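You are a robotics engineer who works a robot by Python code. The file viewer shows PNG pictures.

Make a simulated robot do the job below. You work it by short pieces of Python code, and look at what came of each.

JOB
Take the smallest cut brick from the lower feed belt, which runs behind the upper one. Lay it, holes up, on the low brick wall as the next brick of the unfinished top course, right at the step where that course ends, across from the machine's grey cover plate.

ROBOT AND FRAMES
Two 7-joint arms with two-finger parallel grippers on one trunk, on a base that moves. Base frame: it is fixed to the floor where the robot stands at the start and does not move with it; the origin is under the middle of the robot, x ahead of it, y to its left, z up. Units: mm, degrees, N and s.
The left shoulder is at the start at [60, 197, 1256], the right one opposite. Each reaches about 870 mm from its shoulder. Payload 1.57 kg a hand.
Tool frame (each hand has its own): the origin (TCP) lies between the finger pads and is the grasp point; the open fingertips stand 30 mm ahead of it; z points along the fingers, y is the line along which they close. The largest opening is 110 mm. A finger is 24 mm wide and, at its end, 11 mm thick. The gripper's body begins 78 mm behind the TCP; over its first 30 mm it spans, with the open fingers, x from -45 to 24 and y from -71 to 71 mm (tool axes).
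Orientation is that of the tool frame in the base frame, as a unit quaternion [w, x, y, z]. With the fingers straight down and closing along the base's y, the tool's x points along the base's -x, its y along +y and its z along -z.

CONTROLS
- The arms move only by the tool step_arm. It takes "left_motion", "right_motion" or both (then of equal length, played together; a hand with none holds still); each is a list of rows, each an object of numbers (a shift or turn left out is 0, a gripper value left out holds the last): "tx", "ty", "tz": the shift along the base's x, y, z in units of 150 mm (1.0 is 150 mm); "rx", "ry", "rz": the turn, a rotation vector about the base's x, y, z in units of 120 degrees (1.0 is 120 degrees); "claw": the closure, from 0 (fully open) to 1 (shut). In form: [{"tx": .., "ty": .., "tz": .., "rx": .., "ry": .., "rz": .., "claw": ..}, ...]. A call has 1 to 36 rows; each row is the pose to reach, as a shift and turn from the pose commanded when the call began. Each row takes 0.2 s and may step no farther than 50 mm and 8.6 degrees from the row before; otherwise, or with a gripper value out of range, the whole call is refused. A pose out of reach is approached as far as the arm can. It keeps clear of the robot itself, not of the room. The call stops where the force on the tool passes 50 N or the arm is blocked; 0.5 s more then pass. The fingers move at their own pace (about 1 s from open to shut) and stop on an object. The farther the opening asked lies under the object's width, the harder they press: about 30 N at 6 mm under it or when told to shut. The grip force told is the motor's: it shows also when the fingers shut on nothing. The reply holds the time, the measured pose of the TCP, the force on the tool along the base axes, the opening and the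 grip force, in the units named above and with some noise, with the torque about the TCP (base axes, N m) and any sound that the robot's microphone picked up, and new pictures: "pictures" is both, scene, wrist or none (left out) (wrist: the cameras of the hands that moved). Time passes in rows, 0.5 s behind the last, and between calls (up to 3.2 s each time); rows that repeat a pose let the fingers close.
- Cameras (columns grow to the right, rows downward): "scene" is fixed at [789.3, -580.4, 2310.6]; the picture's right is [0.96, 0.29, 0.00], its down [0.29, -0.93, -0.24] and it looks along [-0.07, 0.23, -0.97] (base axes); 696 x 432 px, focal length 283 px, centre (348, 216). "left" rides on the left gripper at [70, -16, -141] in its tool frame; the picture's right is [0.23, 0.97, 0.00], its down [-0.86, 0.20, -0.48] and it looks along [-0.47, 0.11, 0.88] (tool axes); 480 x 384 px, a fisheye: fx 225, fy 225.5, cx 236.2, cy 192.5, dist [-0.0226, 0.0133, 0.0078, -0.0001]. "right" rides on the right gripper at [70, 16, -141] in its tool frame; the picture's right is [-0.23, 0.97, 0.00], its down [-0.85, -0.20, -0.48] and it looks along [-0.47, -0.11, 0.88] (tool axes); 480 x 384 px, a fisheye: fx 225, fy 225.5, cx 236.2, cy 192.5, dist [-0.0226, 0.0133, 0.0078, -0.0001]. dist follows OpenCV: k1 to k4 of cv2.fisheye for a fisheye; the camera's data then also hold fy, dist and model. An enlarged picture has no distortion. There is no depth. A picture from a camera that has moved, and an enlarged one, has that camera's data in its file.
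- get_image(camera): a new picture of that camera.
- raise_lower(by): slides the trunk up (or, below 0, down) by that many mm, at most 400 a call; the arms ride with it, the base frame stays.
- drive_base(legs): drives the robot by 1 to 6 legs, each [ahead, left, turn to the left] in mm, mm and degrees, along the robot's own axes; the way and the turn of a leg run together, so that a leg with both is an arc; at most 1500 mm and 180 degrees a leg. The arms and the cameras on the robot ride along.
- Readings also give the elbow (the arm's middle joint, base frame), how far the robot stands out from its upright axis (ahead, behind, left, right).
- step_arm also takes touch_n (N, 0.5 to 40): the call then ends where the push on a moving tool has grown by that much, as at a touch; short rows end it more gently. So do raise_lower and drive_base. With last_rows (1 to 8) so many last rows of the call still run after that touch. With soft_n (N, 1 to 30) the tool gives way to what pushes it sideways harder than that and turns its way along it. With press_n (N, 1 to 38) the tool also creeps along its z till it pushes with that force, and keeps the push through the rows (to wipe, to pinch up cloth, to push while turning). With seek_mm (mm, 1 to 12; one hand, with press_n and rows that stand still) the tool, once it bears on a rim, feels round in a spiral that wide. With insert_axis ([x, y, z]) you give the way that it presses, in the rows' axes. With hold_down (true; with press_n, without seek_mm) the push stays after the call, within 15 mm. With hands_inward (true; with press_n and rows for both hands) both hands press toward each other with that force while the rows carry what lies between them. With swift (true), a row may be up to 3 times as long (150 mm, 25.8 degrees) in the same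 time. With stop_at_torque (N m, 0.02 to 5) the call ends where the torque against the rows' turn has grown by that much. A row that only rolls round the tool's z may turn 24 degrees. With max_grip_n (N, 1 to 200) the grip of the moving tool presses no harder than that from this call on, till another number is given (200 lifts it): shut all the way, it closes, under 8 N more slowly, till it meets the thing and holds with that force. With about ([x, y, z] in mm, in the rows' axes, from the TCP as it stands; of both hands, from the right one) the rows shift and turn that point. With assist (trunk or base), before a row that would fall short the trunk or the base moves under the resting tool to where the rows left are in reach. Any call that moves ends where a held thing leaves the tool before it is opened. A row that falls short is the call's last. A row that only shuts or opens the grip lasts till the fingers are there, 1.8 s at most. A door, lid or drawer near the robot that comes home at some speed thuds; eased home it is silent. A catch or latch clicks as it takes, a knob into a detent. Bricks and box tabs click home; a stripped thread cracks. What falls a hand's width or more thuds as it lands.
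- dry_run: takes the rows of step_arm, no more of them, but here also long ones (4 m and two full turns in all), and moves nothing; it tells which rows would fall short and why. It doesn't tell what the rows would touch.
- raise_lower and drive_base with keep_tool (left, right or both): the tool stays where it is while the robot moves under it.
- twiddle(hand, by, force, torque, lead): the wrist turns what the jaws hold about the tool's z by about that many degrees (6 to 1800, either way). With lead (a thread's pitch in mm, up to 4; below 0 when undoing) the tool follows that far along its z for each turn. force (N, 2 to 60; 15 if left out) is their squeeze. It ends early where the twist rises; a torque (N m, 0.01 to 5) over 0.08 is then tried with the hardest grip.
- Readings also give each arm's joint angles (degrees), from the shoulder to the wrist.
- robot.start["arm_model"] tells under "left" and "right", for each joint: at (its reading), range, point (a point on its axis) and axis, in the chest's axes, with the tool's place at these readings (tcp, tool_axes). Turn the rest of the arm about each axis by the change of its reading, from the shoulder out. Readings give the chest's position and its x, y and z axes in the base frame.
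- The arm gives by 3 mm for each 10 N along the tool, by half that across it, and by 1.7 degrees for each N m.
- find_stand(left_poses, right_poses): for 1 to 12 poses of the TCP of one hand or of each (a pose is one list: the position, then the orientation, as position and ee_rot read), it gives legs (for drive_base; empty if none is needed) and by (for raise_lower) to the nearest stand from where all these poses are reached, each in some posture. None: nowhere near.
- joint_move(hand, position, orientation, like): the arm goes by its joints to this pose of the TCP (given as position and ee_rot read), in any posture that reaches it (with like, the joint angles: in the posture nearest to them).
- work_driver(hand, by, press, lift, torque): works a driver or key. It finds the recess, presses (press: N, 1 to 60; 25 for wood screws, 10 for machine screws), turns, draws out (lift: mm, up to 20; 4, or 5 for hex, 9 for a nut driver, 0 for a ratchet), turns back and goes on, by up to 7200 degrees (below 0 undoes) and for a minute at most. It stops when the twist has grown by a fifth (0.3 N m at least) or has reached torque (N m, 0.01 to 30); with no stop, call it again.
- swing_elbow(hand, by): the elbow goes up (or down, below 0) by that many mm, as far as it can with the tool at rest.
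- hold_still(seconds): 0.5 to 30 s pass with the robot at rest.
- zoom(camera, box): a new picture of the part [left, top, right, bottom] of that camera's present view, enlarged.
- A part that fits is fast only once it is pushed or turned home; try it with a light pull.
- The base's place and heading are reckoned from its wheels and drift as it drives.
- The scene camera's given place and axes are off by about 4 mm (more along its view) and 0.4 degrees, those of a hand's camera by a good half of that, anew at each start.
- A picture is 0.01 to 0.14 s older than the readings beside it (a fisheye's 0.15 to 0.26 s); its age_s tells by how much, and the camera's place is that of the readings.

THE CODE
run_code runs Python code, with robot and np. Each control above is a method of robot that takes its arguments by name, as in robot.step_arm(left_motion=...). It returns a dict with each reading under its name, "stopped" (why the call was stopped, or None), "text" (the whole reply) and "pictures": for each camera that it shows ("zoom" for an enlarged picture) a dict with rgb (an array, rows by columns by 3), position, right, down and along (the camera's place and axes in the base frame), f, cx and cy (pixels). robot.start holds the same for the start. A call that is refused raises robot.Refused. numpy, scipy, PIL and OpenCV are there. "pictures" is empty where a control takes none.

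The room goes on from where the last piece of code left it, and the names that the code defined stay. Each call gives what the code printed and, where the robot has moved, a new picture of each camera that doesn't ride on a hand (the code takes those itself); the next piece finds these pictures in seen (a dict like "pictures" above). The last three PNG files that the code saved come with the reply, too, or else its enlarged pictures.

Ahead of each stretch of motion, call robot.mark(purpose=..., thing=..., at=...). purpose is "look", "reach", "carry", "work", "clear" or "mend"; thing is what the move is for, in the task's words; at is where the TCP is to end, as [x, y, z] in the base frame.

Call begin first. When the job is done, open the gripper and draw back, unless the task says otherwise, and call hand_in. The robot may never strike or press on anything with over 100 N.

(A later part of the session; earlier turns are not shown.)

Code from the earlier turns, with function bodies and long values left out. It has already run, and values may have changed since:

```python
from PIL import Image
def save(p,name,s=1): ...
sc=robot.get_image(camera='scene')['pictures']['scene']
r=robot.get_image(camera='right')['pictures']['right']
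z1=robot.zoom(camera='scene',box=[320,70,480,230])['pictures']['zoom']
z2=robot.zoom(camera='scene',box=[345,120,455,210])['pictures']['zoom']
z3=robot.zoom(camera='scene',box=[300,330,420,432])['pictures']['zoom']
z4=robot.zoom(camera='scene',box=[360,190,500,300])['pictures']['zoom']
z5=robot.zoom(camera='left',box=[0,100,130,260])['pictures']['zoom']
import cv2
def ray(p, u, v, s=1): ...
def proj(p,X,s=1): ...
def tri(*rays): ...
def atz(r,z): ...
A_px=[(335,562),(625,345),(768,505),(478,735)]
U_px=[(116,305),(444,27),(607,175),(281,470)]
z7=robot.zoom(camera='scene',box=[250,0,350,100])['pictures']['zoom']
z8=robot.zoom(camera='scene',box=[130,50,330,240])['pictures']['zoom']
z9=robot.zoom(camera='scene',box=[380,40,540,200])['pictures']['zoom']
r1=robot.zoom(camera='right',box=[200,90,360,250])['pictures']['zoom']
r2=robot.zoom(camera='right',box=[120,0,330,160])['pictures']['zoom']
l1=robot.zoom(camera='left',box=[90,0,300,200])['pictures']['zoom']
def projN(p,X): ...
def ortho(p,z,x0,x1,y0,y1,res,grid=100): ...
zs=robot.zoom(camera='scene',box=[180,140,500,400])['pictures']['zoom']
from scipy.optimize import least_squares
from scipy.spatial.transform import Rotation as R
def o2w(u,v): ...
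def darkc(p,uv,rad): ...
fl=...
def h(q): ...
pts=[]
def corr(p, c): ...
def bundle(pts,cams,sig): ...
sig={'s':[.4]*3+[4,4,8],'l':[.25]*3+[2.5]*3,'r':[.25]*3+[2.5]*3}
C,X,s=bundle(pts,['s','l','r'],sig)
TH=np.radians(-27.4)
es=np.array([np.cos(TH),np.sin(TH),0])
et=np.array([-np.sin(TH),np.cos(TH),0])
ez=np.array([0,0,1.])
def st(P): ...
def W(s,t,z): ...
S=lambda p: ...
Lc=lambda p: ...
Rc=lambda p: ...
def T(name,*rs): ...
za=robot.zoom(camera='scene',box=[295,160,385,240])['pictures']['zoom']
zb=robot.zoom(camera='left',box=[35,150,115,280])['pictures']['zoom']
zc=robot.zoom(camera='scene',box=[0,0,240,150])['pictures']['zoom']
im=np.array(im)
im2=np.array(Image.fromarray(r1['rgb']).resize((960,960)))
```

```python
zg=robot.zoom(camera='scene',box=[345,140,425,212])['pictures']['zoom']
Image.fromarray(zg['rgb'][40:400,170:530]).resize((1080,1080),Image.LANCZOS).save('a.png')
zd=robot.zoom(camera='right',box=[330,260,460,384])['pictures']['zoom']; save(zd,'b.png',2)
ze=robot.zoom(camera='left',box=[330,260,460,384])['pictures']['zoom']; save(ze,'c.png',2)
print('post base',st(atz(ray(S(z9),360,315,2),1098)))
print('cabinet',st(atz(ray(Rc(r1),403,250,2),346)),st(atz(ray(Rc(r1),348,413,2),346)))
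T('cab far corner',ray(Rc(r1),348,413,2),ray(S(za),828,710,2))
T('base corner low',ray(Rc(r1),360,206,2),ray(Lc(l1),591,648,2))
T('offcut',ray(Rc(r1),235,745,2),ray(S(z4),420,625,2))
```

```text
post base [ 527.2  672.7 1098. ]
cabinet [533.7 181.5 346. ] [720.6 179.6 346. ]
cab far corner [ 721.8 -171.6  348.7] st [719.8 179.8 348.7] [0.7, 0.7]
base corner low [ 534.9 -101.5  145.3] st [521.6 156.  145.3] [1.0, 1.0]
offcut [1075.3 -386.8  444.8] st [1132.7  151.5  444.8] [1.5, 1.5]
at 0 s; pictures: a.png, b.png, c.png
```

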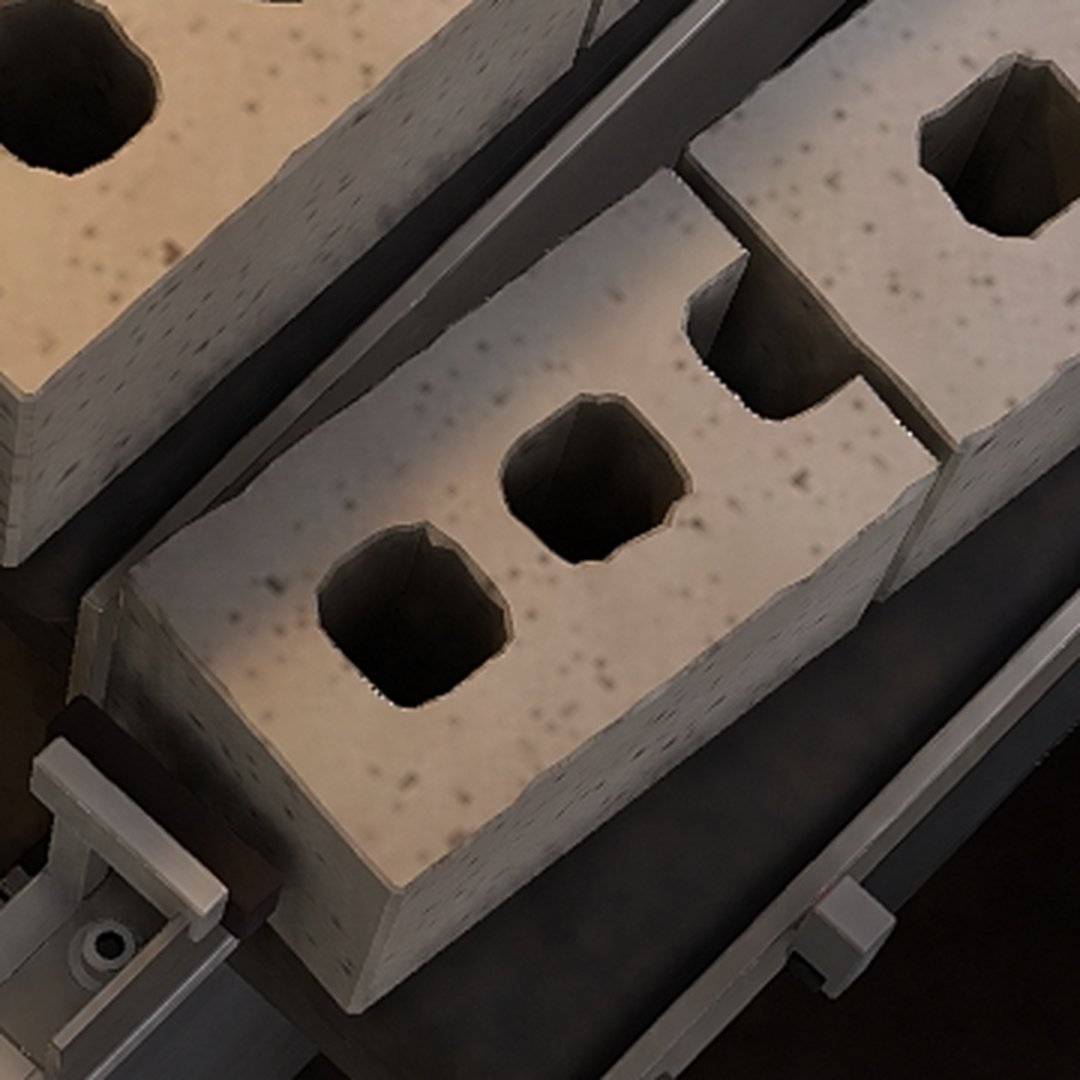

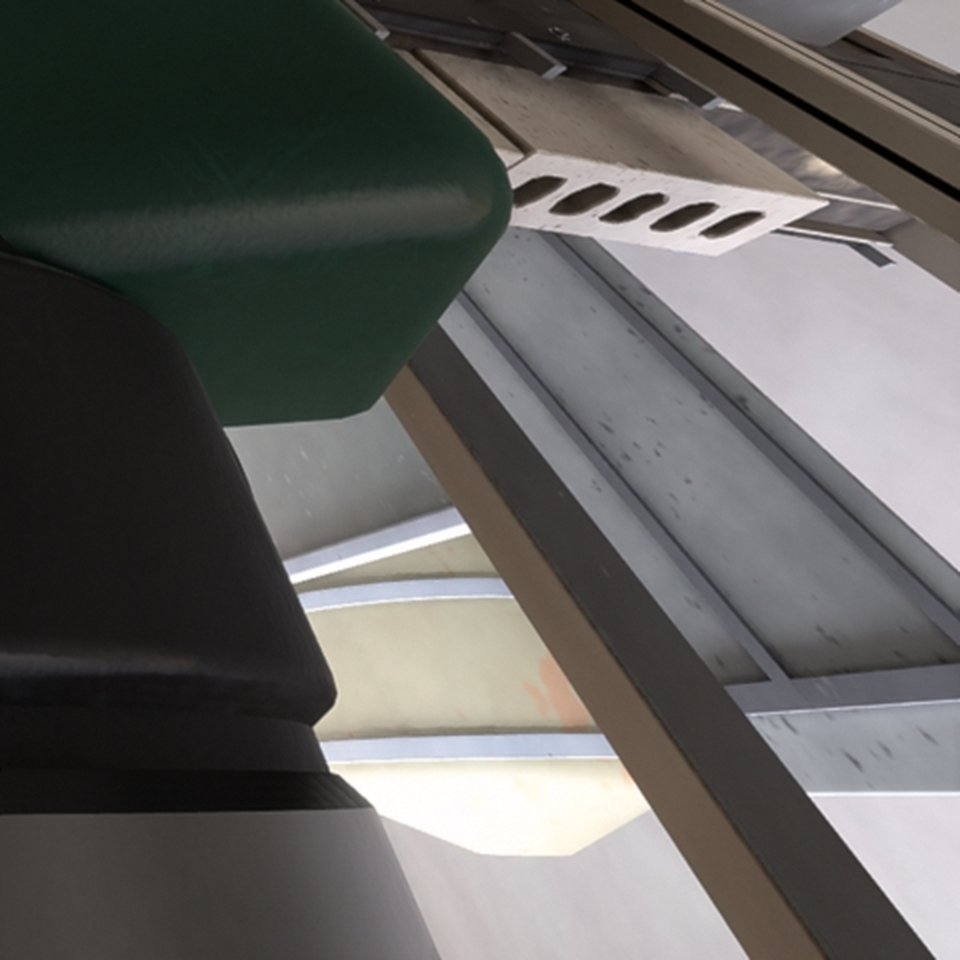

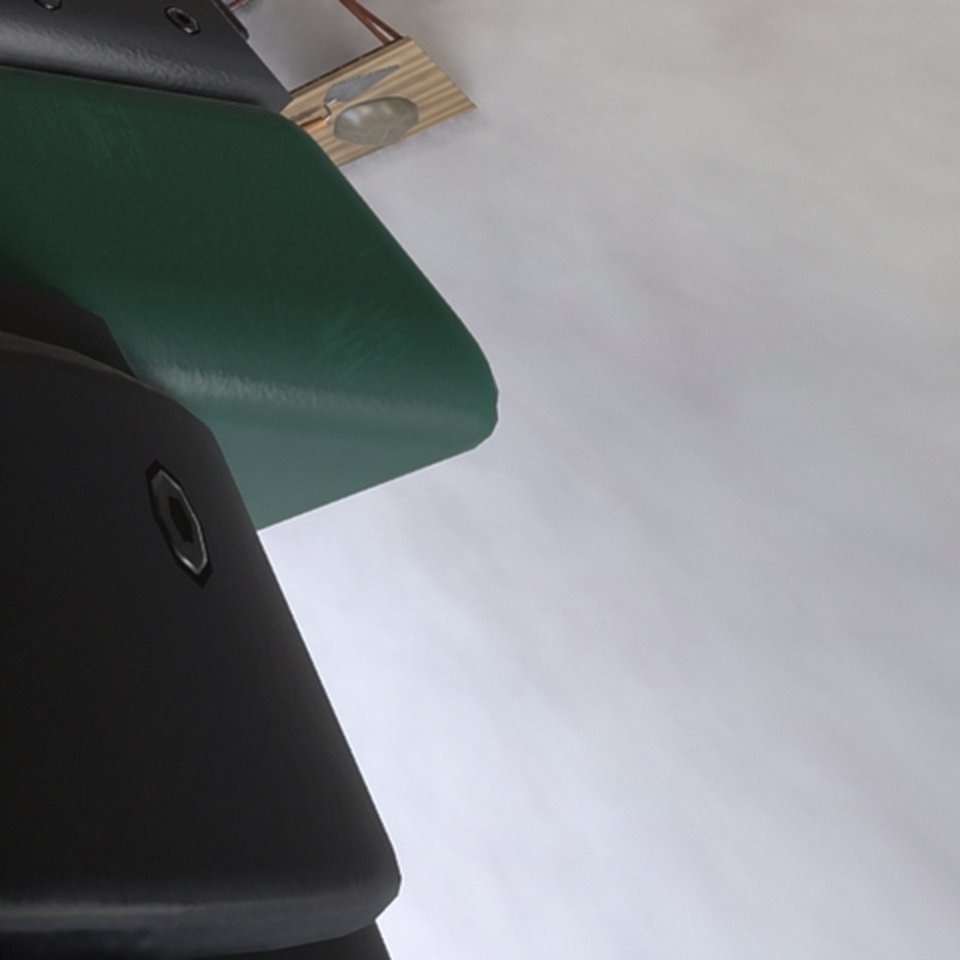

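```python
def qR(q): return R.from_quat([q[1],q[2],q[3],q[0]])
def Rq(r): q=r.as_quat(); return [float(q[3]),float(q[0]),float(q[1]),float(q[2])]
rf=robot.zoom(camera='right',box=[90,120,400,270])['pictures']['zoom']; save(rf,'a.png',2)
tp=np.array(robot.start['right_position']); Rt=qR(robot.start['right_ee_rot']).as_matrix()
print('cam in tool',Rt.T@(rf['position']-tp))
def plane_img(p,O,e1,e2,a0,a1,b0,b1,res,grid=10):
    a=np.arange(a0,a1,res);b=np.arange(b0,b1,res);AA,BB=np.meshgrid(a,b)
    Xw=O+AA[...,None]*e1+BB[...,None]*e2
    u,v=projN(p,Xw); im=np.ascontiguousarray(cv2.remap(p['rgb'],u.astype(np.float32),v.astype(np.float32),cv2.INTER_CUBIC))
    im=(255*(im/255.)**0.7).astype(np.uint8)
    for ga in np.arange(np.ceil(a0/grid)*grid,a1,grid):
        for gb in np.arange(np.ceil(b0/grid)*grid,b1,grid):
            cv2.drawMarker(im,(int((ga-a0)/res),int((gb-b0)/res)),(0,255,0),cv2.MARKER_CROSS,5)
        cv2.putText(im,str(int(ga)),(int((ga-a0)/res)-10,12),0,0.35,(255,255,0))
    for gb in np.arange(np.ceil(b0/grid)*grid,b1,grid): cv2.putText(im,str(int(gb)),(0,int((gb-b0)/res)+4),0,0.35,(255,255,0))
    return im
O=np.array(rf['position'])-Rt@np.array([70,16,-141])
Image.fromarray(plane_img(rf,O+12*Rt[:,0],Rt[:,1],Rt[:,2],-90,90,-90,60,0.16)).save('b.png')
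for z in (1040,1080,1120):
    print(z,'L',[atz(ray(Lc(l1),*q,2),z)[:2].round(0).tolist() for q in [(265,8),(340,80),(470,170),(600,222),(740,246),(860,226),(950,200)]])
    print(z,'R',[atz(ray(Rc(r2),*q,2),z)[:2].round(0).tolist() for q in [(385,165),(440,252),(530,305),(610,313),(700,338),(800,348),(900,335)]])
    print(z,'S',[atz(ray(S(z8),*q,2),z)[:2].round(0).tolist() for q in [(400,470),(530,533),(620,567),(690,553),(790,447),(850,340),(868,240)]])
```

```text
cam in tool [  71.    15.1 -141.5]
1040 L [[140.0, -204.0], [158.0, -164.0], [178.0, -87.0], [182.0, -6.0], [173.0, 83.0], [147.0, 155.0], [123.0, 206.0]]
1040 R [[51.0, -287.0], [93.0, -267.0], [128.0, -220.0], [143.0, -172.0], [168.0, -119.0], [187.0, -58.0], [195.0, 4.0]]
1040 S [[-228.0, -239.0], [-66.0, -264.0], [40.0, -271.0], [103.0, -235.0], [158.0, -90.0], [173.0, 50.0], [147.0, 174.0]]
1080 L [[155.0, -182.0], [172.0, -145.0], [191.0, -74.0], [195.0, 2.0], [186.0, 84.0], [162.0, 151.0], [140.0, 198.0]]
1080 R [[68.0, -285.0], [107.0, -266.0], [140.0, -222.0], [154.0, -178.0], [176.0, -128.0], [194.0, -72.0], [202.0, -14.0]]
1080 S [[-196.0, -249.0], [-39.0, -274.0], [63.0, -281.0], [125.0, -246.0], [178.0, -105.0], [193.0, 30.0], [168.0, 150.0]]
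1120 L [[171.0, -161.0], [187.0, -126.0], [204.0, -61.0], [208.0, 9.0], [200.0, 86.0], [177.0, 147.0], [157.0, 191.0]]
1120 R [[86.0, -282.0], [121.0, -265.0], [152.0, -224.0], [164.0, -184.0], [185.0, -138.0], [202.0, -85.0], [209.0, -32.0]]
1120 S [[-164.0, -260.0], [-12.0, -284.0], [87.0, -291.0], [146.0, -257.0], [198.0, -121.0], [212.0, 10.0], [188.0, 126.0]]
at 0 s; pictures: a.png, b.png
```

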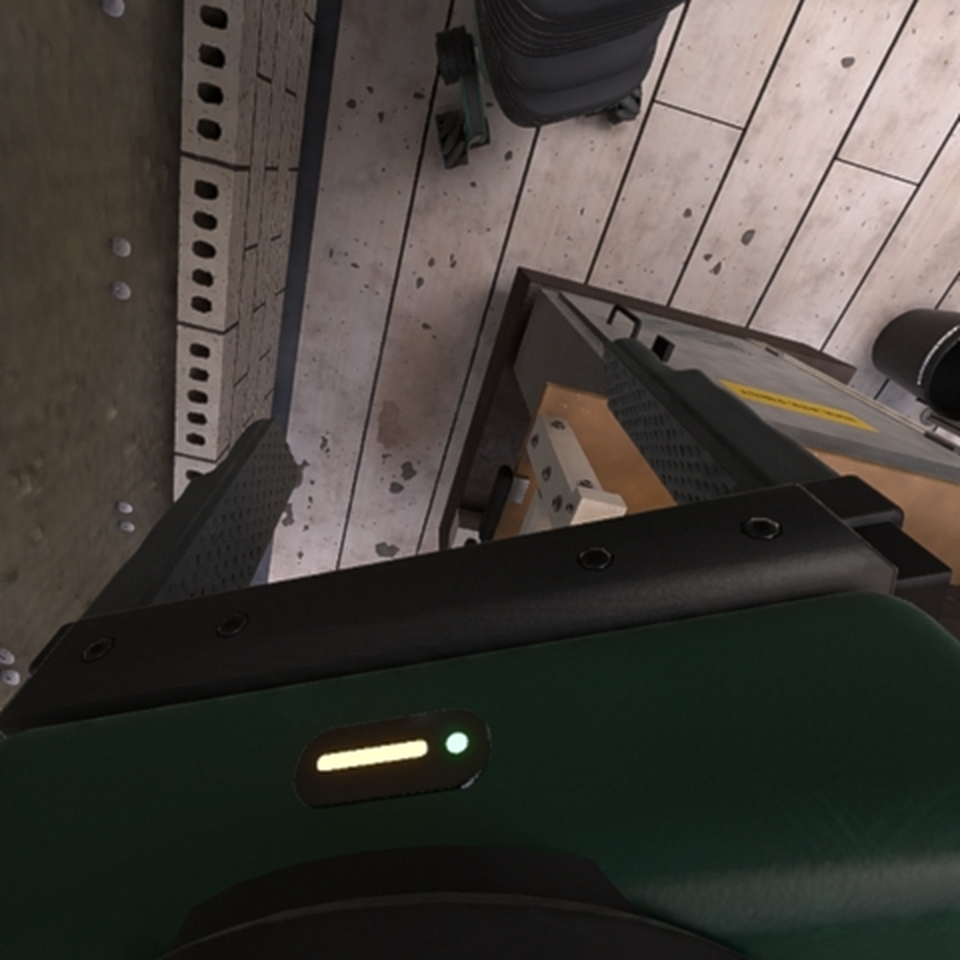

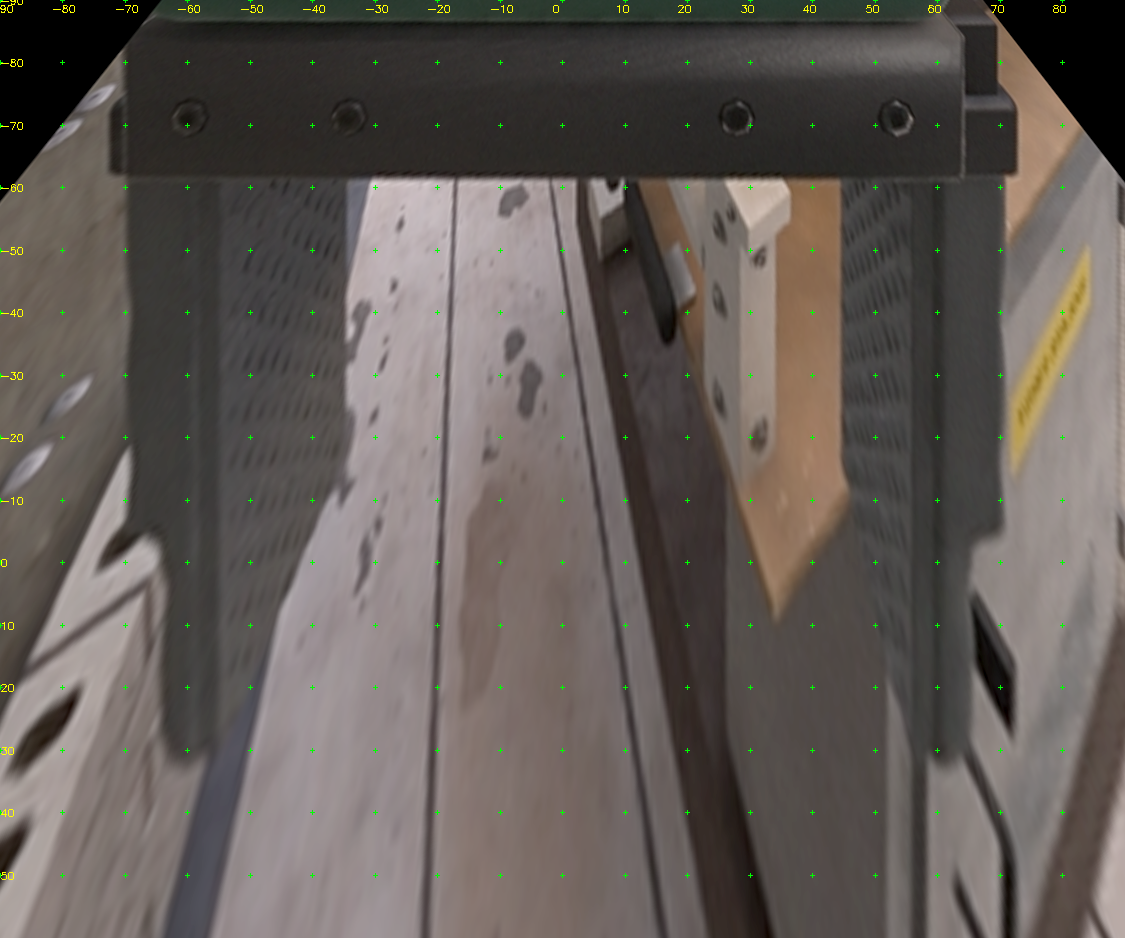

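```python
AM=robot.start['arm_model']
def fk(hand,q):
    m=AM[hand]; Rm=np.eye(3); t=np.zeros(3); P=[]
    for i in range(7):
        p=np.array(m['point'][i]); a=np.array(m['axis'][i]); a=a/np.linalg.norm(a)
        P.append(Rm@p+t)
        Ri=R.from_rotvec(a*np.radians(q[i]-m['at'][i])).as_matrix()
        t=t+Rm@(p-Ri@p); Rm=Rm@Ri
    TA=np.array(m['tool_axes']).T
    return Rm@np.array(m['tcp'])+t,Rm@TA,np.array(P)
def down(yaw): return R.from_euler('z',yaw,degrees=True)*qR([0,0,1,0])
def ik(hand,p,rot,q0,w=0.05):
    lo,hi=np.array(AM[hand]['range']).T
    def f(q):
        t,M,_=fk(hand,q); return np.r_[t-p,300*(R.from_matrix(M)*rot.inv()).as_rotvec(),w*(q-q0)]
    s=least_squares(f,np.clip(q0,lo+.1,hi-.1),bounds=(lo,hi)); return s.x,np.linalg.norm(s.fun[:6])
def tochest(P,cx,cy,hd,zs): return R.from_euler('z',-hd,degrees=True).apply(np.array(P)-[cx,cy,zs])
rim=np.array([(205,0),(198,-70),(180,-125),(157,-180),(143,-225),(112,-268),(70,-295),(0,-306),(-100,-295),(-190,-255),(-260,-150),(-323,0)]); rim=np.r_[rim,rim[::-1]*[1,-1]]
rimd=np.concatenate([np.linspace(rim[i],rim[i+1],10) for i in range(len(rim)-1)])
def boxd(P,lo,hi): return np.linalg.norm(np.maximum(np.maximum(np.array(lo)-P,P-np.array(hi)),0),axis=-1)
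G=np.array([822,-131,1278.])
qr0=np.array(robot.start['right_joint angles']); ql0=np.array(robot.start['left_joint angles'])
for (cx,cy,hd,zs) in [(230,0,0,1356),(240,-20,0,1356),(260,0,0,1320),(280,30,0,1256),(290,60,0,1256),(260,30,10,1256),(230,-20,10,1300),(200,-40,10,1356),(200,-60,15,1356),(250,-80,0,1380)]:
    Rz=R.from_euler('z',hd,degrees=True)
    rp=st(Rz.apply(np.c_[rimd,0*rimd[:,0]])+[cx,cy,0])[:,:2]
    out=[ik('right',tochest(G+[0,0,dz],cx,cy,hd,zs),down(56-hd),qr0) for dz in (0,105)]
    print((cx,cy,hd,zs),'st',st([cx,cy,0])[:2],'chest clr',round(boxd(rp,[521,55],[2000,2000]).min()),'Lhand',st(Rz.apply([435,119,0])+[cx,cy,zs+517]))
    for o in out: print('    ',o[0],round(o[1],1))
print(robot.find_stand(right_poses=[list(G)+Rq(down(56)),list(G+[0,0,105])+Rq(down(56))])['text'])
print(robot.find_stand(right_poses=[list(W(1290,-489.5,590))+Rq(down(-27.4)),list(W(1280,-489.5,700))+Rq(down(-27.4))])['text'])
```

```text
(230, 0, 0, 1356) st [204.2 105.8] chest clr 97 Lhand [ 535.6  411.7 1873. ]
     [ -1.5  41.3  10.   64.4  -6.7  74.9 -45.2] 0.0
     [ -3.8  41.7   7.7  44.1  -5.1  94.6 -46.9] 0.1
(240, -20, 0, 1356) st [222.3  92.7] chest clr 80 Lhand [ 553.7  398.5 1873. ]
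     [ -3.3  39.7  10.5  67.2  -6.9  73.7 -42.7] 0.0
     [ -5.4  39.4   8.5  48.1  -5.3  92.9 -44.3] 0.1
(260, 0, 0, 1320) st [230.8 119.7] chest clr 70 Lhand [ 562.3  425.5 1837. ]
     [ -0.8  33.6  10.7  71.   -6.   76.1 -44.8] 0.0
     [ -3.1  34.6   8.8  49.6  -4.9  96.2 -46.2] 0.1
(280, 30, 0, 1256) st [234.8 155.5] chest clr 61 Lhand [ 566.2  461.3 1773. ]
     [  2.1  27.6   9.9  68.5  -4.5  84.3 -48.9] 0.0
     [ -1.3  34.    7.2  37.9  -4.2 108.3 -50.1] 0.1
(290, 60, 0, 1256) st [229.9 186.7] chest clr 61 Lhand [ 561.3  492.6 1773. ]
     [  5.5  25.1   9.2  72.3  -3.9  83.  -52.7] 0.0
     [  3.   30.1   7.6  44.6  -3.9 105.6 -53.4] 0.1
(260, 30, 10, 1256) st [217.  146.3] chest clr 54 Lhand [ 490.3  505.  1773. ]
     [ 11.2  24.4   5.9  73.2  -2.4  82.6 -51.6] 0.0
     [  9.8  29.1   5.1  46.1  -2.5 105.  -52. ] 0.1
(230, -20, 10, 1300) st [213.4  88.1] chest clr 74 Lhand [ 486.7  446.8 1817. ]
     [  6.3  32.4   7.4  68.8  -4.   79.1 -45.3] 0.0
     [  4.3  35.4   5.7  44.2  -3.3 100.6 -46.3] 0.1
(200, -40, 10, 1356) st [196.   56.5] chest clr 100 Lhand [ 469.3  415.3 1873. ]
     [  4.2  41.3   7.5  64.1  -5.1  74.9 -43.3] 0.0
     [  2.4  41.9   5.6  43.6  -3.7  94.7 -44.5] 0.1
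(200, -60, 15, 1356) st [205.2  38.8] chest clr 89 Lhand [ 446.2  420.  1873. ]
     [  7.5  38.3   6.5  69.3  -4.2  72.7 -42.1] 0.0
     [  6.1  37.6   5.2  51.   -3.2  91.6 -43.1] 0.1
(250, -80, 0, 1380) st [258.8  44. ] chest clr 51 Lhand [ 590.2  349.9 1897. ]
     [ -9.4  41.6  11.1  68.6  -7.7  70.6 -35.7] 0.0
     [-11.2  39.5   9.6  52.4  -6.   88.5 -37.3] 0.1
legs: [[300.0, 0.0, 0.0]]
by: 200.0
legs: [[675.0, -525.0, 0.0], [0.0, 0.0, -30.0]]
by: -200.0
at 0 s; pictures: scene
```

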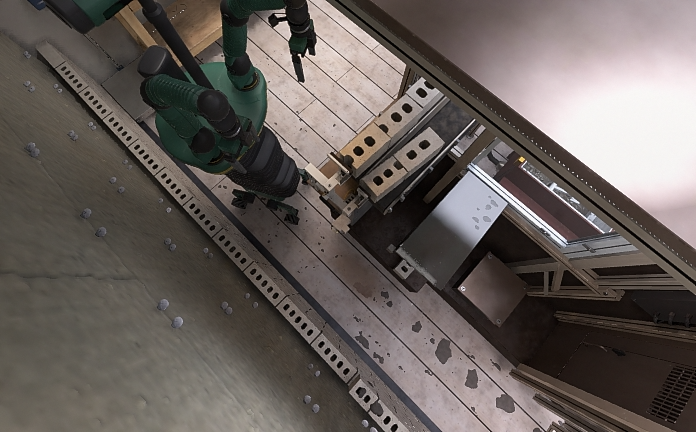

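```python
def aty(r,y): o,d=r; return o+d*(y-o[1])/d[1]
print('mast',[aty(ray(S(zc),*q,2),0) for q in [(1170,500),(890,80),(885,345)]])
print('head',[aty(ray(S(zc),*q,2),y) for q,y in [((490,195),-140),((580,150),-100),((760,5),30)]])
def spheres(hand,q):
    t,M,P=fk(hand,q); out=[]
    for a,b,r_ in ((P[1],P[3],60),(P[3],P[4],56),(P[4],P[5],52),(P[5],t-M[:,2]*140,50)):
        for k in np.linspace(0,1,7): out.append(np.r_[a+(b-a)*k,r_])
    for x,y,z,r_ in [(0,45,-105,35),(0,-45,-105,35),(-30,0,-110,25),(72,0,-148,38),(0,62,-50,18),(0,-62,-50,18),(0,62,-15,16),(0,-62,-15,16),(0,60,18,14),(0,-60,18,14)]:
        out.append(np.r_[t+M@[x,y,z],r_])
    return np.array(out)
OBS=[([520,36,1075],[830,700,1355]),([740,-28,1040],[830,100,1180]),([490,180,350],[720,700,1100]),([1025,115,340],[1400,900,1050]),([-2000,-900,0],[3000,-583,3000]),([-2000,-535,0],[3000,-444,497]),([1370,-535,0],[3000,-444,610])]
def clr_env(sp,sc_,tc,zs,hd=0):
    P=R.from_euler('z',hd,degrees=True).apply(sp[:,:3])+[sc_,tc,zs]
    return np.array([(boxd(P,lo,hi)-sp[:,3]).min() for lo,hi in OBS])
def clr_ss(a,b): return (np.linalg.norm(a[:,None,:3]-b[None,:,:3],axis=2)-a[:,None,3]-b[None,:,3]).min()
stand=(288,55,0,1256)
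RQ=[qr0]+[ik('right',tochest(G+[0,0,dz],*stand),down(56),qr0)[0] for dz in (0,105)]
qp,e=ik('right',np.array([1292-670,-489.5+160,590-856]),down(0),qr0); print('place',qp,e,clr_env(spheres('right',qp),670,-160,856))
RS=[spheres('right',q) for q in RQ+[qp]]
mast=np.array([[-10,0,z,30] for z in range(-100,700,30)])
from scipy.optimize import minimize
def cons(q):
    sp=spheres('left',q)
    return np.array([min(clr_env(sp,s_,-160,856).min() for s_ in (300,400,500,560,620,680))-35,min(clr_ss(sp,r_) for r_ in RS)-60,clr_ss(sp,mast)-40])
print(cons(ql0))
def cost(q):
    t,M,P=fk('left',q); return ((q-ql0)**2*np.array([1,1,1,1,.5,.5,.3])).sum()/1000+20*(1+M[2,2])
for q0 in ([-55,40,-40,50,30,100,10],[-55,40,40,50,-30,100,10],[-90,25,80,60,0,100,10],[-90,25,-80,60,0,100,10],[-15,70,0,60,0,60,10]):
    o=minimize(cost,q0,constraints={'type':'ineq','fun':cons},bounds=[(a+4,b-4) for a,b in AM['left']['range']],method='SLSQP')
    t,M,P=fk('left',o.x); print(o.x,round(o.fun,2),cons(o.x),'tcp',t,'z',M[:,2].round(2).tolist(),'elbow',P[3])
```

```text
mast [array([  12.8,    0. , 1318. ]), array([  25.9,    0. , 1638.3]), array([-141.4,    0. , 1408.1])]
head [array([-101. , -140. , 1659.9]), array([ -78.5, -100. , 1655.8]), array([ -68.2,   30. , 1631.1])]
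place [ 12.5  64.3  -1.6  56.4   1.7  59.3 -14.1] 0.039193999705122724 [389.  316.3 476.7 465.4  13.5  62.4  63.7]
[-95.  118.7  79.5]
[-35.5  64.1 -66.1  42.7  25.   94.1  13.5] 10.69 [-0.3 54.8 76.3] tcp [609.4 168.  -41.7] z [-0.03, 0.51, -0.86] elbow [309.2  58.5 124.3]
[-17.4  66.7   0.4  36.8  -2.3  81.1  15.2] 3.53 [ 0.1 69.2 79.5] tcp [ 622.3   28.1 -187.5] z [-0.06, 0.05, -1.0] elbow [343.4 108.3  91.9]
[-125.    30.8   90.    61.3  -28.6  111.    11.7] 21.85 [-15.4 144.7 -27.1] tcp [-329.2  183.9  179.9] z [-0.02, 0.1, -0.99] elbow [-62.6  88.1 267.7]
[-26.9  66.5 -42.6  10.1   3.1 111.   -3.7] 10.09 [-0.  -0.  79.5] tcp [611.5 105.9  14.6] z [0.06, 0.58, -0.81] elbow [332.   85.4 101.2]
[-24.7  63.7  -1.9  38.2   1.5  83.4  11.2] 3.27 [-0.   0.  79.5] tcp [ 589.6  -39.  -163.4] z [-0.08, 0.04, -1.0] elbow [325.6  76.  107.3]
at 0 s; pictures: none, as the robot has not moved
```

```python
zh=robot.zoom(camera='scene',box=[370,30,470,102])['pictures']['zoom']
Image.fromarray((255*(zh['rgb']/255.)**0.6).astype(np.uint8)).resize((1392,864),Image.LANCZOS).save('a.png')
zi=robot.zoom(camera='right',box=[405,190,480,265])['pictures']['zoom']; save(zi,'b.png',2)
Image.fromarray(plane_img(Rc(r),W(530,0,0),-et,-ez,-1100,-300,-1700,-900,0.8,100)).save('c.png')
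```

```text
at 0 s; pictures: a.png, b.png, c.png
```

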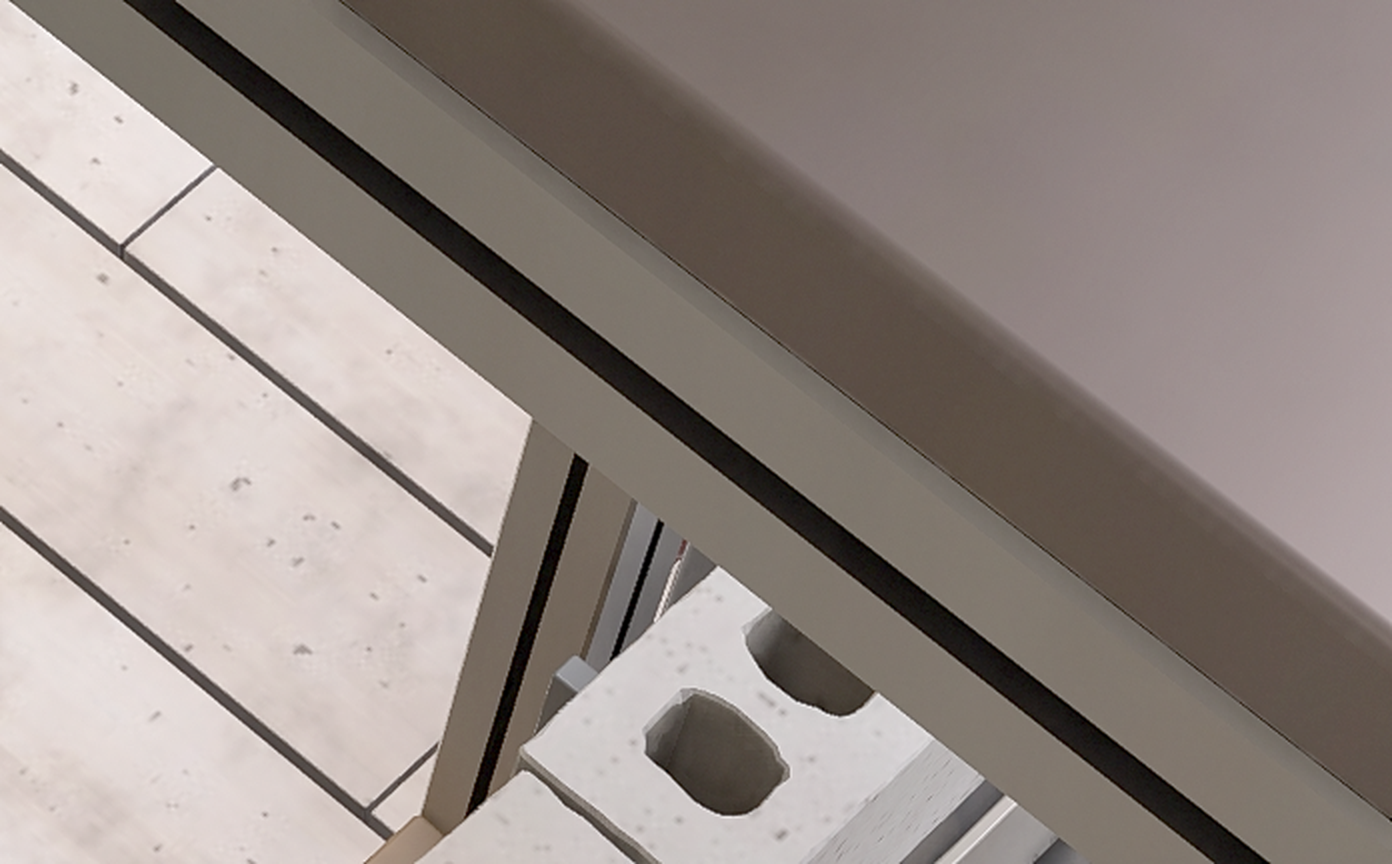

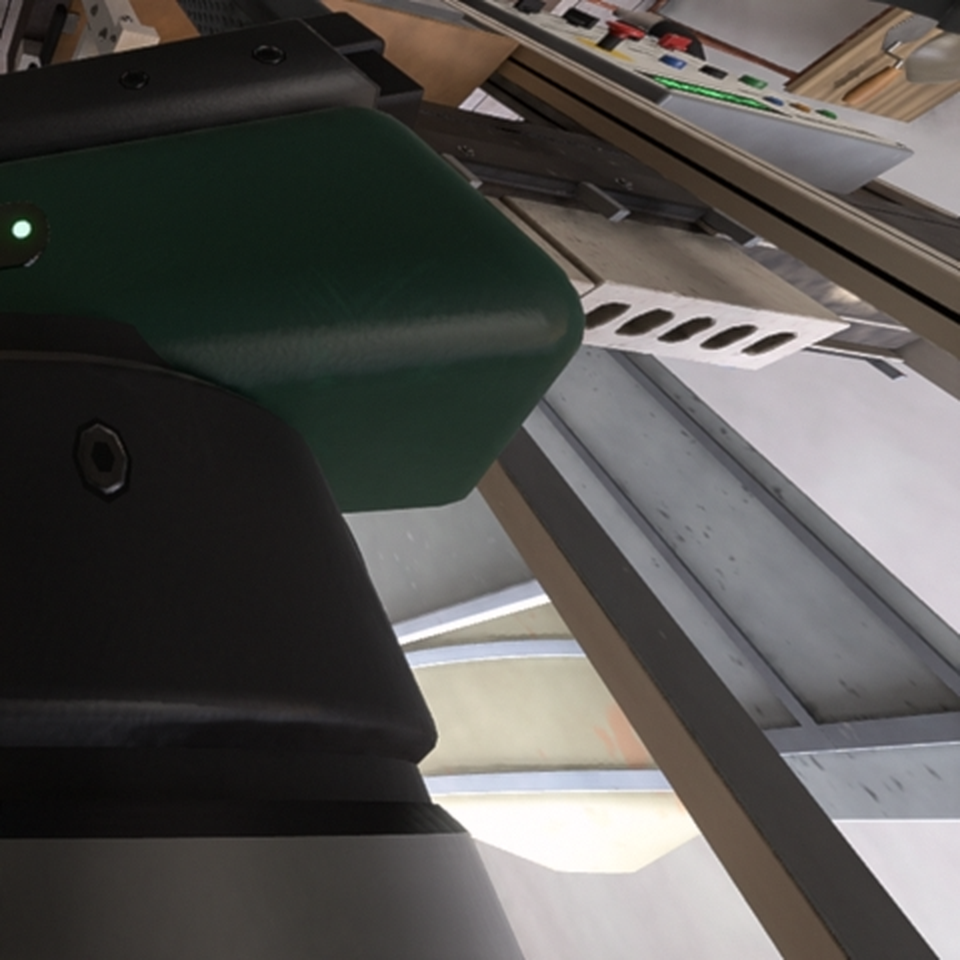

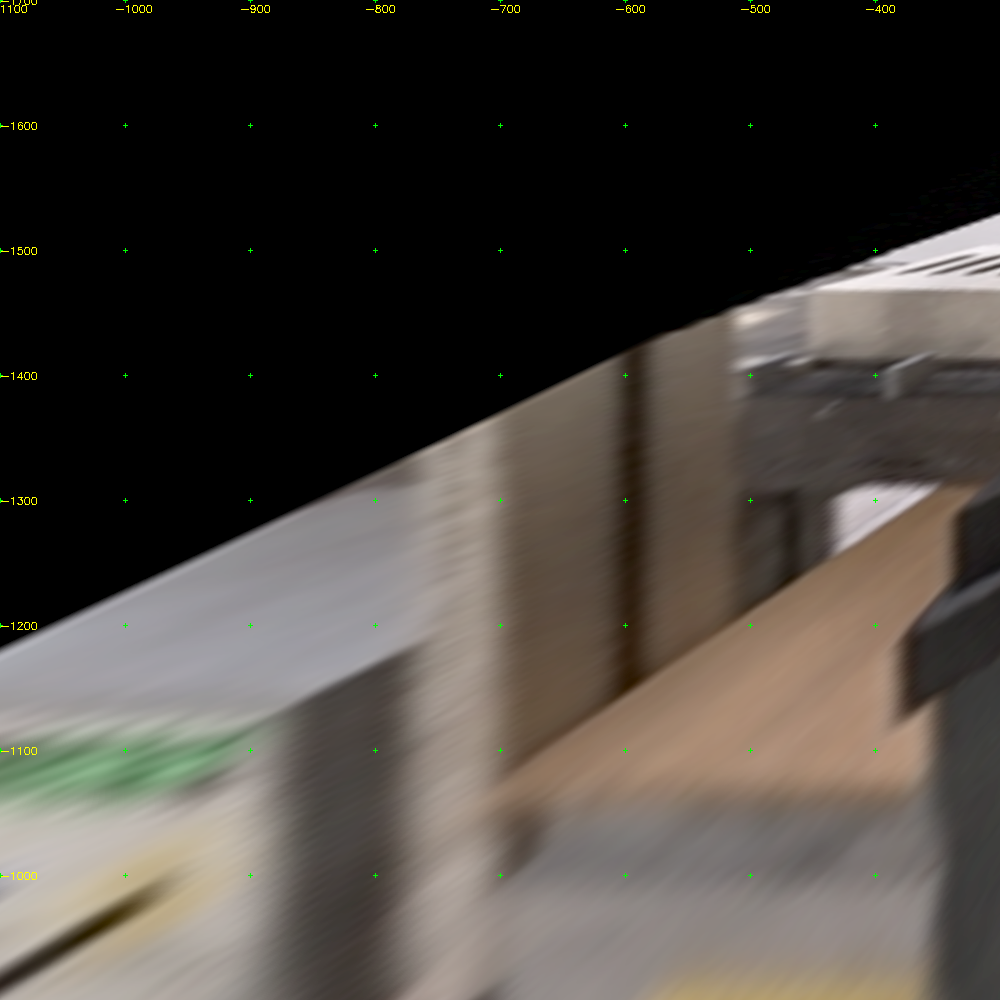

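```python
def att(r,t): o,d=r; return o+d*(t-o@et)/(d@et)
a=st(att(ray(S(zh),532,420,2),678)); b=st(att(ray(S(zh),634,500,2),678)); print(a,b)
for t in (100,150,200,250,300):
    print(t,[st(att(ray(S(zh),*q,2),t))[2].round(0) for q in [(532,418),(590,350),(640,280),(655,250)]])
cx,cy,hd,zs=270,45,6,1256
Rz=R.from_euler('z',hd,degrees=True)
rp=st(Rz.apply(np.c_[rimd,0*rimd[:,0]])+[cx,cy,0])[:,:2]
print('st',st([cx,cy,0])[:2],'chest clr',round(boxd(rp,[521,55],[2000,2000]).min()),'Lhand',st(Rz.apply([435,119,0])+[cx,cy,zs+517]),'Rhand',st(Rz.apply([363,-266,0])+[cx,cy,1464]))
for dz in (0,105): print(ik('right',tochest(G+[0,0,dz],cx,cy,hd,zs),down(56-hd),qr0))
def row(d,rv=(0,0,0),claw=None):
    o=dict(tx=float(d[0]/150),ty=float(d[1]/150),tz=float(d[2]/150),rx=float(rv[0]/120),ry=float(rv[1]/120),rz=float(rv[2]/120))
    if claw is not None: o['claw']=float(claw)
    return o
g=tochest(G,cx,cy,hd,0)-tp
print(robot.dry_run(right_motion=[row(g+[0,0,120],(0,0,56-hd)),row(g,(0,0,56-hd)),row(g+[0,0,110],(0,0,56-hd))])['text'])
```

```text
[ 520.4  678.  1305.7] [ 568.   678.  1306.3]
100 [np.float64(2009.0), np.float64(2022.0), np.float64(2033.0), np.float64(2037.0)]
150 [np.float64(1948.0), np.float64(1963.0), np.float64(1977.0), np.float64(1982.0)]
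200 [np.float64(1887.0), np.float64(1905.0), np.float64(1921.0), np.float64(1927.0)]
250 [np.float64(1827.0), np.float64(1847.0), np.float64(1865.0), np.float64(1872.0)]
300 [np.float64(1766.0), np.float64(1789.0), np.float64(1809.0), np.float64(1817.0)]
st [219.  164.2] chest clr 59 Lhand [ 516.7  503.  1773. ] Rhand [ 668.5  142.  1464. ]
(array([  9.2,  25. ,   7.2,  72.3,  -3. ,  82.9, -52.3]), np.float64(0.029869826946053876))
(array([  7.3,  30. ,   6. ,  44.7,  -3.1, 105.6, -52.9]), np.float64(0.08349797283869943))
every row is in reach
at 0 s; pictures: scene
```

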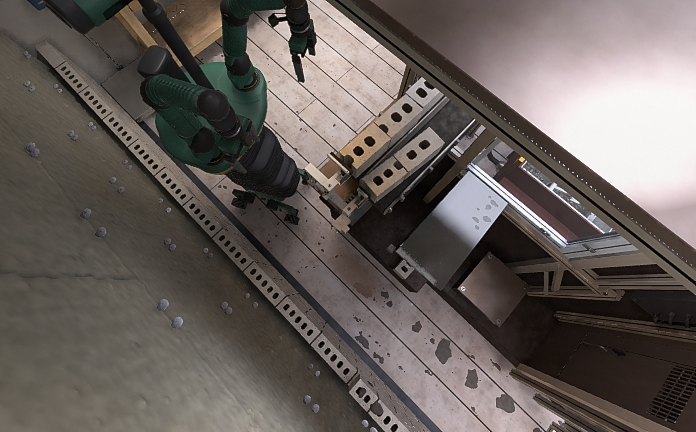

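```python
OBS2=[([520,36,1075],[830,700,1110]),([535,50,1075],[830,170,1350]),([580,150,1075],[730,900,1360]),([490,180,350],[720,700,1100]),([400,230,1750],[1500,900,1900]),([515,670,1000],[575,725,1900]),([470,720,1000],[600,1100,1350])]
def clr2(sp,cx,cy,hd,zs):
    P=st(R.from_euler('z',hd,degrees=True).apply(sp[:,:3])+[cx,cy,zs])
    return np.array([(boxd(P,lo,hi)-sp[:,3]).min() for lo,hi in OBS2])
for stand in [(270,45,6,1256),(285,50,0,1256)]:
  RQ=[qr0]+[ik('right',tochest(G+[0,0,dz],*stand),down(56-stand[2]),qr0)[0] for dz in (0,105)]
  RS=[spheres('right',q) for q in RQ+[qp]]
  for zs_ in (856,):
    def cons(q):
        sp=spheres('left',q)
        return np.array([min(clr_env(sp,s_,-160,zs_).min() for s_ in (300,400,500,560,620,680))-40,min(clr_ss(sp,r_) for r_ in RS)-90,clr_ss(sp,mast)-40,clr2(sp,*stand).min()-40])
    def cost(q):
        t,M,P=fk('left',q); return ((q-ql0)**2*np.array([1,1,1,1,.5,.5,.3])).sum()/1000+30*(1+M[2,2])+(np.linalg.norm(t-AM['left']['tcp'])/250)**2
    for q0 in ([-55,50,-40,90,30,70,10],[-75,50,-70,90,50,80,10],[-15,70,0,100,0,10,10],[-35,65,-20,100,30,30,10]):
        o=minimize(cost,q0,constraints={'type':'ineq','fun':cons},bounds=[(a+4,b-4) for a,b in AM['left']['range']],method='SLSQP')
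        t,M,P=fk('left',o.x); print(stand,zs_,o.x,round(o.fun,2),cons(o.x),'tcp',t,'z',M[:,2].round(2).tolist(),'elbow',P[3])
```

```text
(270, 45, 6, 1256) 856 [-68.5 110.4  22.6  63.2 -54.7  29.5  87.1] 35.85 [16.5 -0.   0.  -0. ] tcp [  69.9 -124.6 -660. ] z [-0.06, 0.21, -0.98] elbow [ 148.   -67.4 -137.9]
(270, 45, 6, 1256) 856 [ 69.4  -8.2  -6.9  73.6   4.3 111.   11.4] 11.14 [-96.  184.3  69.7 194.9] tcp [135.2 459.2 232.6] z [0.1, 0.04, -0.99] elbow [ 50.1 190.3 313.4]
(270, 45, 6, 1256) 856 [ 54.1 -14.  -54.3  42.5 159.9  -7.3 -39.2] 93.36 [-92.  173.3  41.  222. ] tcp [-186.   430.   754.8] z [-0.38, 0.57, 0.73] elbow [  2.  170.1 307.3]
(270, 45, 6, 1256) 856 [-26.1  64.   -2.9  20.6   0.8  98.5  12.5] 5.84 [ -0.1  -6.4  79.2 -78. ] tcp [590.2 -47.8 -72. ] z [-0.03, 0.05, -1.0] elbow [323.4  70.  105.7]
(285, 50, 0, 1256) 856 [ -45.6   64.3 -106.8   47.2   87.1   87.2  -15.1] 25.44 [ 0.   0.  68.2 -0. ] tcp [674.8  17.4  95.7] z [0.54, -0.04, -0.84] elbow [274.7  24.7 145.3]
(285, 50, 0, 1256) 856 [ -45.4   64.5 -107.6   47.8   92.5   84.7   -8.5] 27.34 [ 0.  -0.  68.6 -0. ] tcp [686.3   5.2 106.5] z [0.58, -0.11, -0.8] elbow [275.5  25.4 144.8]
(285, 50, 0, 1256) 856 [-21.1  66.4  -5.1  27.4  -1.3  87.4  11.7] 6.59 [ -1.4  -1.6  79.5 -82.4] tcp [ 635.8   15.8 -132.5] z [0.02, 0.1, -0.99] elbow [337.8  93.3  93.3]
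(285, 50, 0, 1256) 856 [  3.1 133.5   7.7  51.   -2.7   6.1  20.9] 37.56 [  0.  184.4  79.4  -0.5] tcp [ 232.1  146.7 -785.5] z [-0.17, -0.12, -0.98] elbow [ 259.4  203.7 -238. ]
at 0 s; pictures: none, as the robot has not moved
```

```python
for s_,t_,hd in [(194,44,28),(190,60,28),(185,75,28),(190,70,25),(180,90,25),(185,60,30)]:
    cx,cy,_=W(s_,t_,0); zs=1256
    Rz=R.from_euler('z',hd,degrees=True)
    rp=st(Rz.apply(np.c_[rimd,0*rimd[:,0]])+[cx,cy,0])[:,:2]
    print((s_,t_,hd),np.array([cx,cy]),'chest clr',round(boxd(rp,[521,55],[2000,2000]).min()),'Lhand',st(Rz.apply([435,119,0])+[cx,cy,zs+517]),'Rhand',st(Rz.apply([363,-266,0])+[cx,cy,1464]))
    print('   ',ik('right',tochest(G+[0,0,110],cx,cy,hd,zs),down(56-hd),qr0))
cx,cy,_=W(185,72,0); hd=27
g=tochest(G,cx,cy,hd,0)-tp
print(g,robot.dry_run(right_motion=[row(g+[0,0,125],(0,0,56-hd)),row(g,(0,0,56-hd)),row(g+[0,0,110],(0,0,56-hd))])['text'])
def leg(cur,goal):
    d=R.from_euler('z',-cur[2],degrees=True).apply([goal[0]-cur[0],goal[1]-cur[1],0])[:2]; th=np.radians(goal[2]-cur[2])
    if abs(th)>1e-4:
        V=np.array([[np.sin(th),-(1-np.cos(th))],[1-np.cos(th),np.sin(th)]])/th; d=np.linalg.solve(V,d)
    return [float(d[0]),float(d[1]),float(np.degrees(th))]
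L1=leg([0,0,0],[cx,cy,hd]); print(L1)
```

```text
(194, 44, 28) [192.5 -50.2] chest clr 64 Lhand [ 343.1  469.6 1773. ] Rhand [ 619.1  191.8 1464. ]
    (array([ 20.6,  37.3,   0.8,  31. ,  -0.5, 111.8, -48.1]), np.float64(0.21170133608757263))
(190, 60, 28) [196.3 -34.2] chest clr 63 Lhand [ 339.1  485.6 1773. ] Rhand [ 615.1  207.8 1464. ]
    (array([ 22.4,  34.7,   0.7,  35.7,  -0.4, 109.8, -50. ]), np.float64(0.15021524874735814))
(185, 75, 28) [198.8 -18.6] chest clr 62 Lhand [ 334.1  500.6 1773. ] Rhand [ 610.1  222.8 1464. ]
    (array([ 24.1,  33.1,   0.4,  38.3,  -0.2, 108.7, -51.9]), np.float64(0.1256018564872836))
(190, 70, 25) [200.9 -25.3] chest clr 65 Lhand [ 361.1  487.3 1773. ] Rhand [ 622.2  195.3 1464. ]
    (array([ 19.8,  36. ,   1.3,  33.3,  -0.8, 110.8, -50.1]), np.float64(0.1784278848420453))
(180, 90, 25) [201.2  -2.9] chest clr 69 Lhand [ 351.1  507.3 1773. ] Rhand [ 612.2  215.3 1464. ]
    (array([ 22.4,  35.1,   1.1,  34.9,  -0.7, 110.1, -52.7]), np.float64(0.15917044353656304))
(185, 60, 30) [191.9 -31.9] chest clr 63 Lhand [ 319.1  490.6 1773. ] Rhand [ 604.7  222.5 1464. ]
    (array([ 25. ,  34.1,   0.1,  36.6,  -0.1, 109.4, -51. ]), np.float64(0.14114485116615746))
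[ 143.7 -115.2 -186.3] every row is in reach
[188.7155281909419, -67.32683244338527, 27.0]
at 0 s; pictures: scene
```

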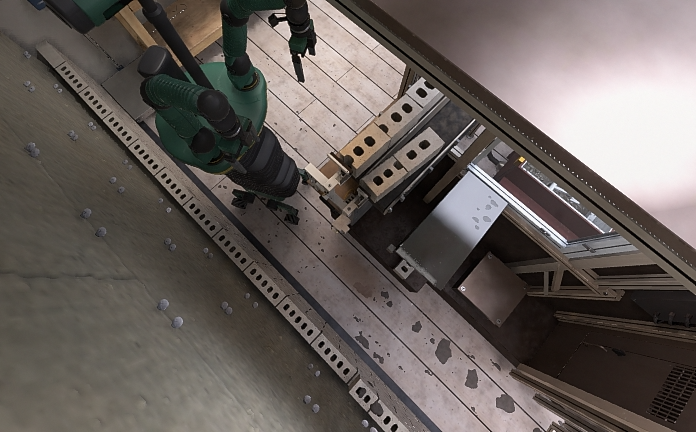

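```python
cx,cy,_=W(177,68,0); hd=27
L1=leg([0,0,0],[cx,cy,hd]); print(L1)
end=R.from_euler('z',hd,degrees=True).apply(tp)+[cx,cy,0]
robot.mark(purpose='reach',thing='smallest cut brick on the lower feed belt',at=[float(v) for v in end])
o=robot.drive_base(legs=[L1]); print(o['text'])
ra=robot.get_image(camera='right')['pictures']['right']; save(ra,'a.png',2)
la=robot.get_image(camera='left')['pictures']['left']; save(la,'b.png',2)
```

```text
[179.96903235592194, -65.09169597362987, 27.0]
time_s: 1.9
left_position: [521.2, 279.8, 1468.7]
left_ee_rot: [0.002, -0.231, 0.973, 0.001]
left_contact_force: [0.3, 0.1, -0.2]
left_wrist_torque: [0.01, 0.0, 0.03]
left_grip_width: 110.1
left_gripper_force: 0.1
left_joint angles: [-11.7, 14.8, 0.0, 49.9, 0.0, 115.1, 11.7]
left_elbow: [265.7, 212.9, 1546.8]
right_position: [631.8, -96.5, 1464.9]
right_ee_rot: [0.002, -0.232, 0.973, 0.0]
right_contact_force: [-0.4, -0.8, -0.1]
right_wrist_torque: [0.01, -0.01, 0.02]
right_grip_width: 110.0
right_gripper_force: 0.0
right_joint angles: [9.9, -1.0, -3.0, 70.6, 0.0, 110.4, -12.9]
right_elbow: [362.0, -161.8, 1565.3]
trunk travel left (down, up): [-751.0, 239.0]
robot x, y, heading: [188.8, -20.5, 26.9]
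stands out: [475.0, 311.0, 301.0, 338.0]
chest position: [191.6, -21.8, 1254.3]
chest axes: [[0.8931, 0.4499, 0.0006], [-0.4499, 0.8931, 0.0005], [-0.0003, -0.0007, 1.0]]
at 2 s; pictures: scene, a.png, b.png
```

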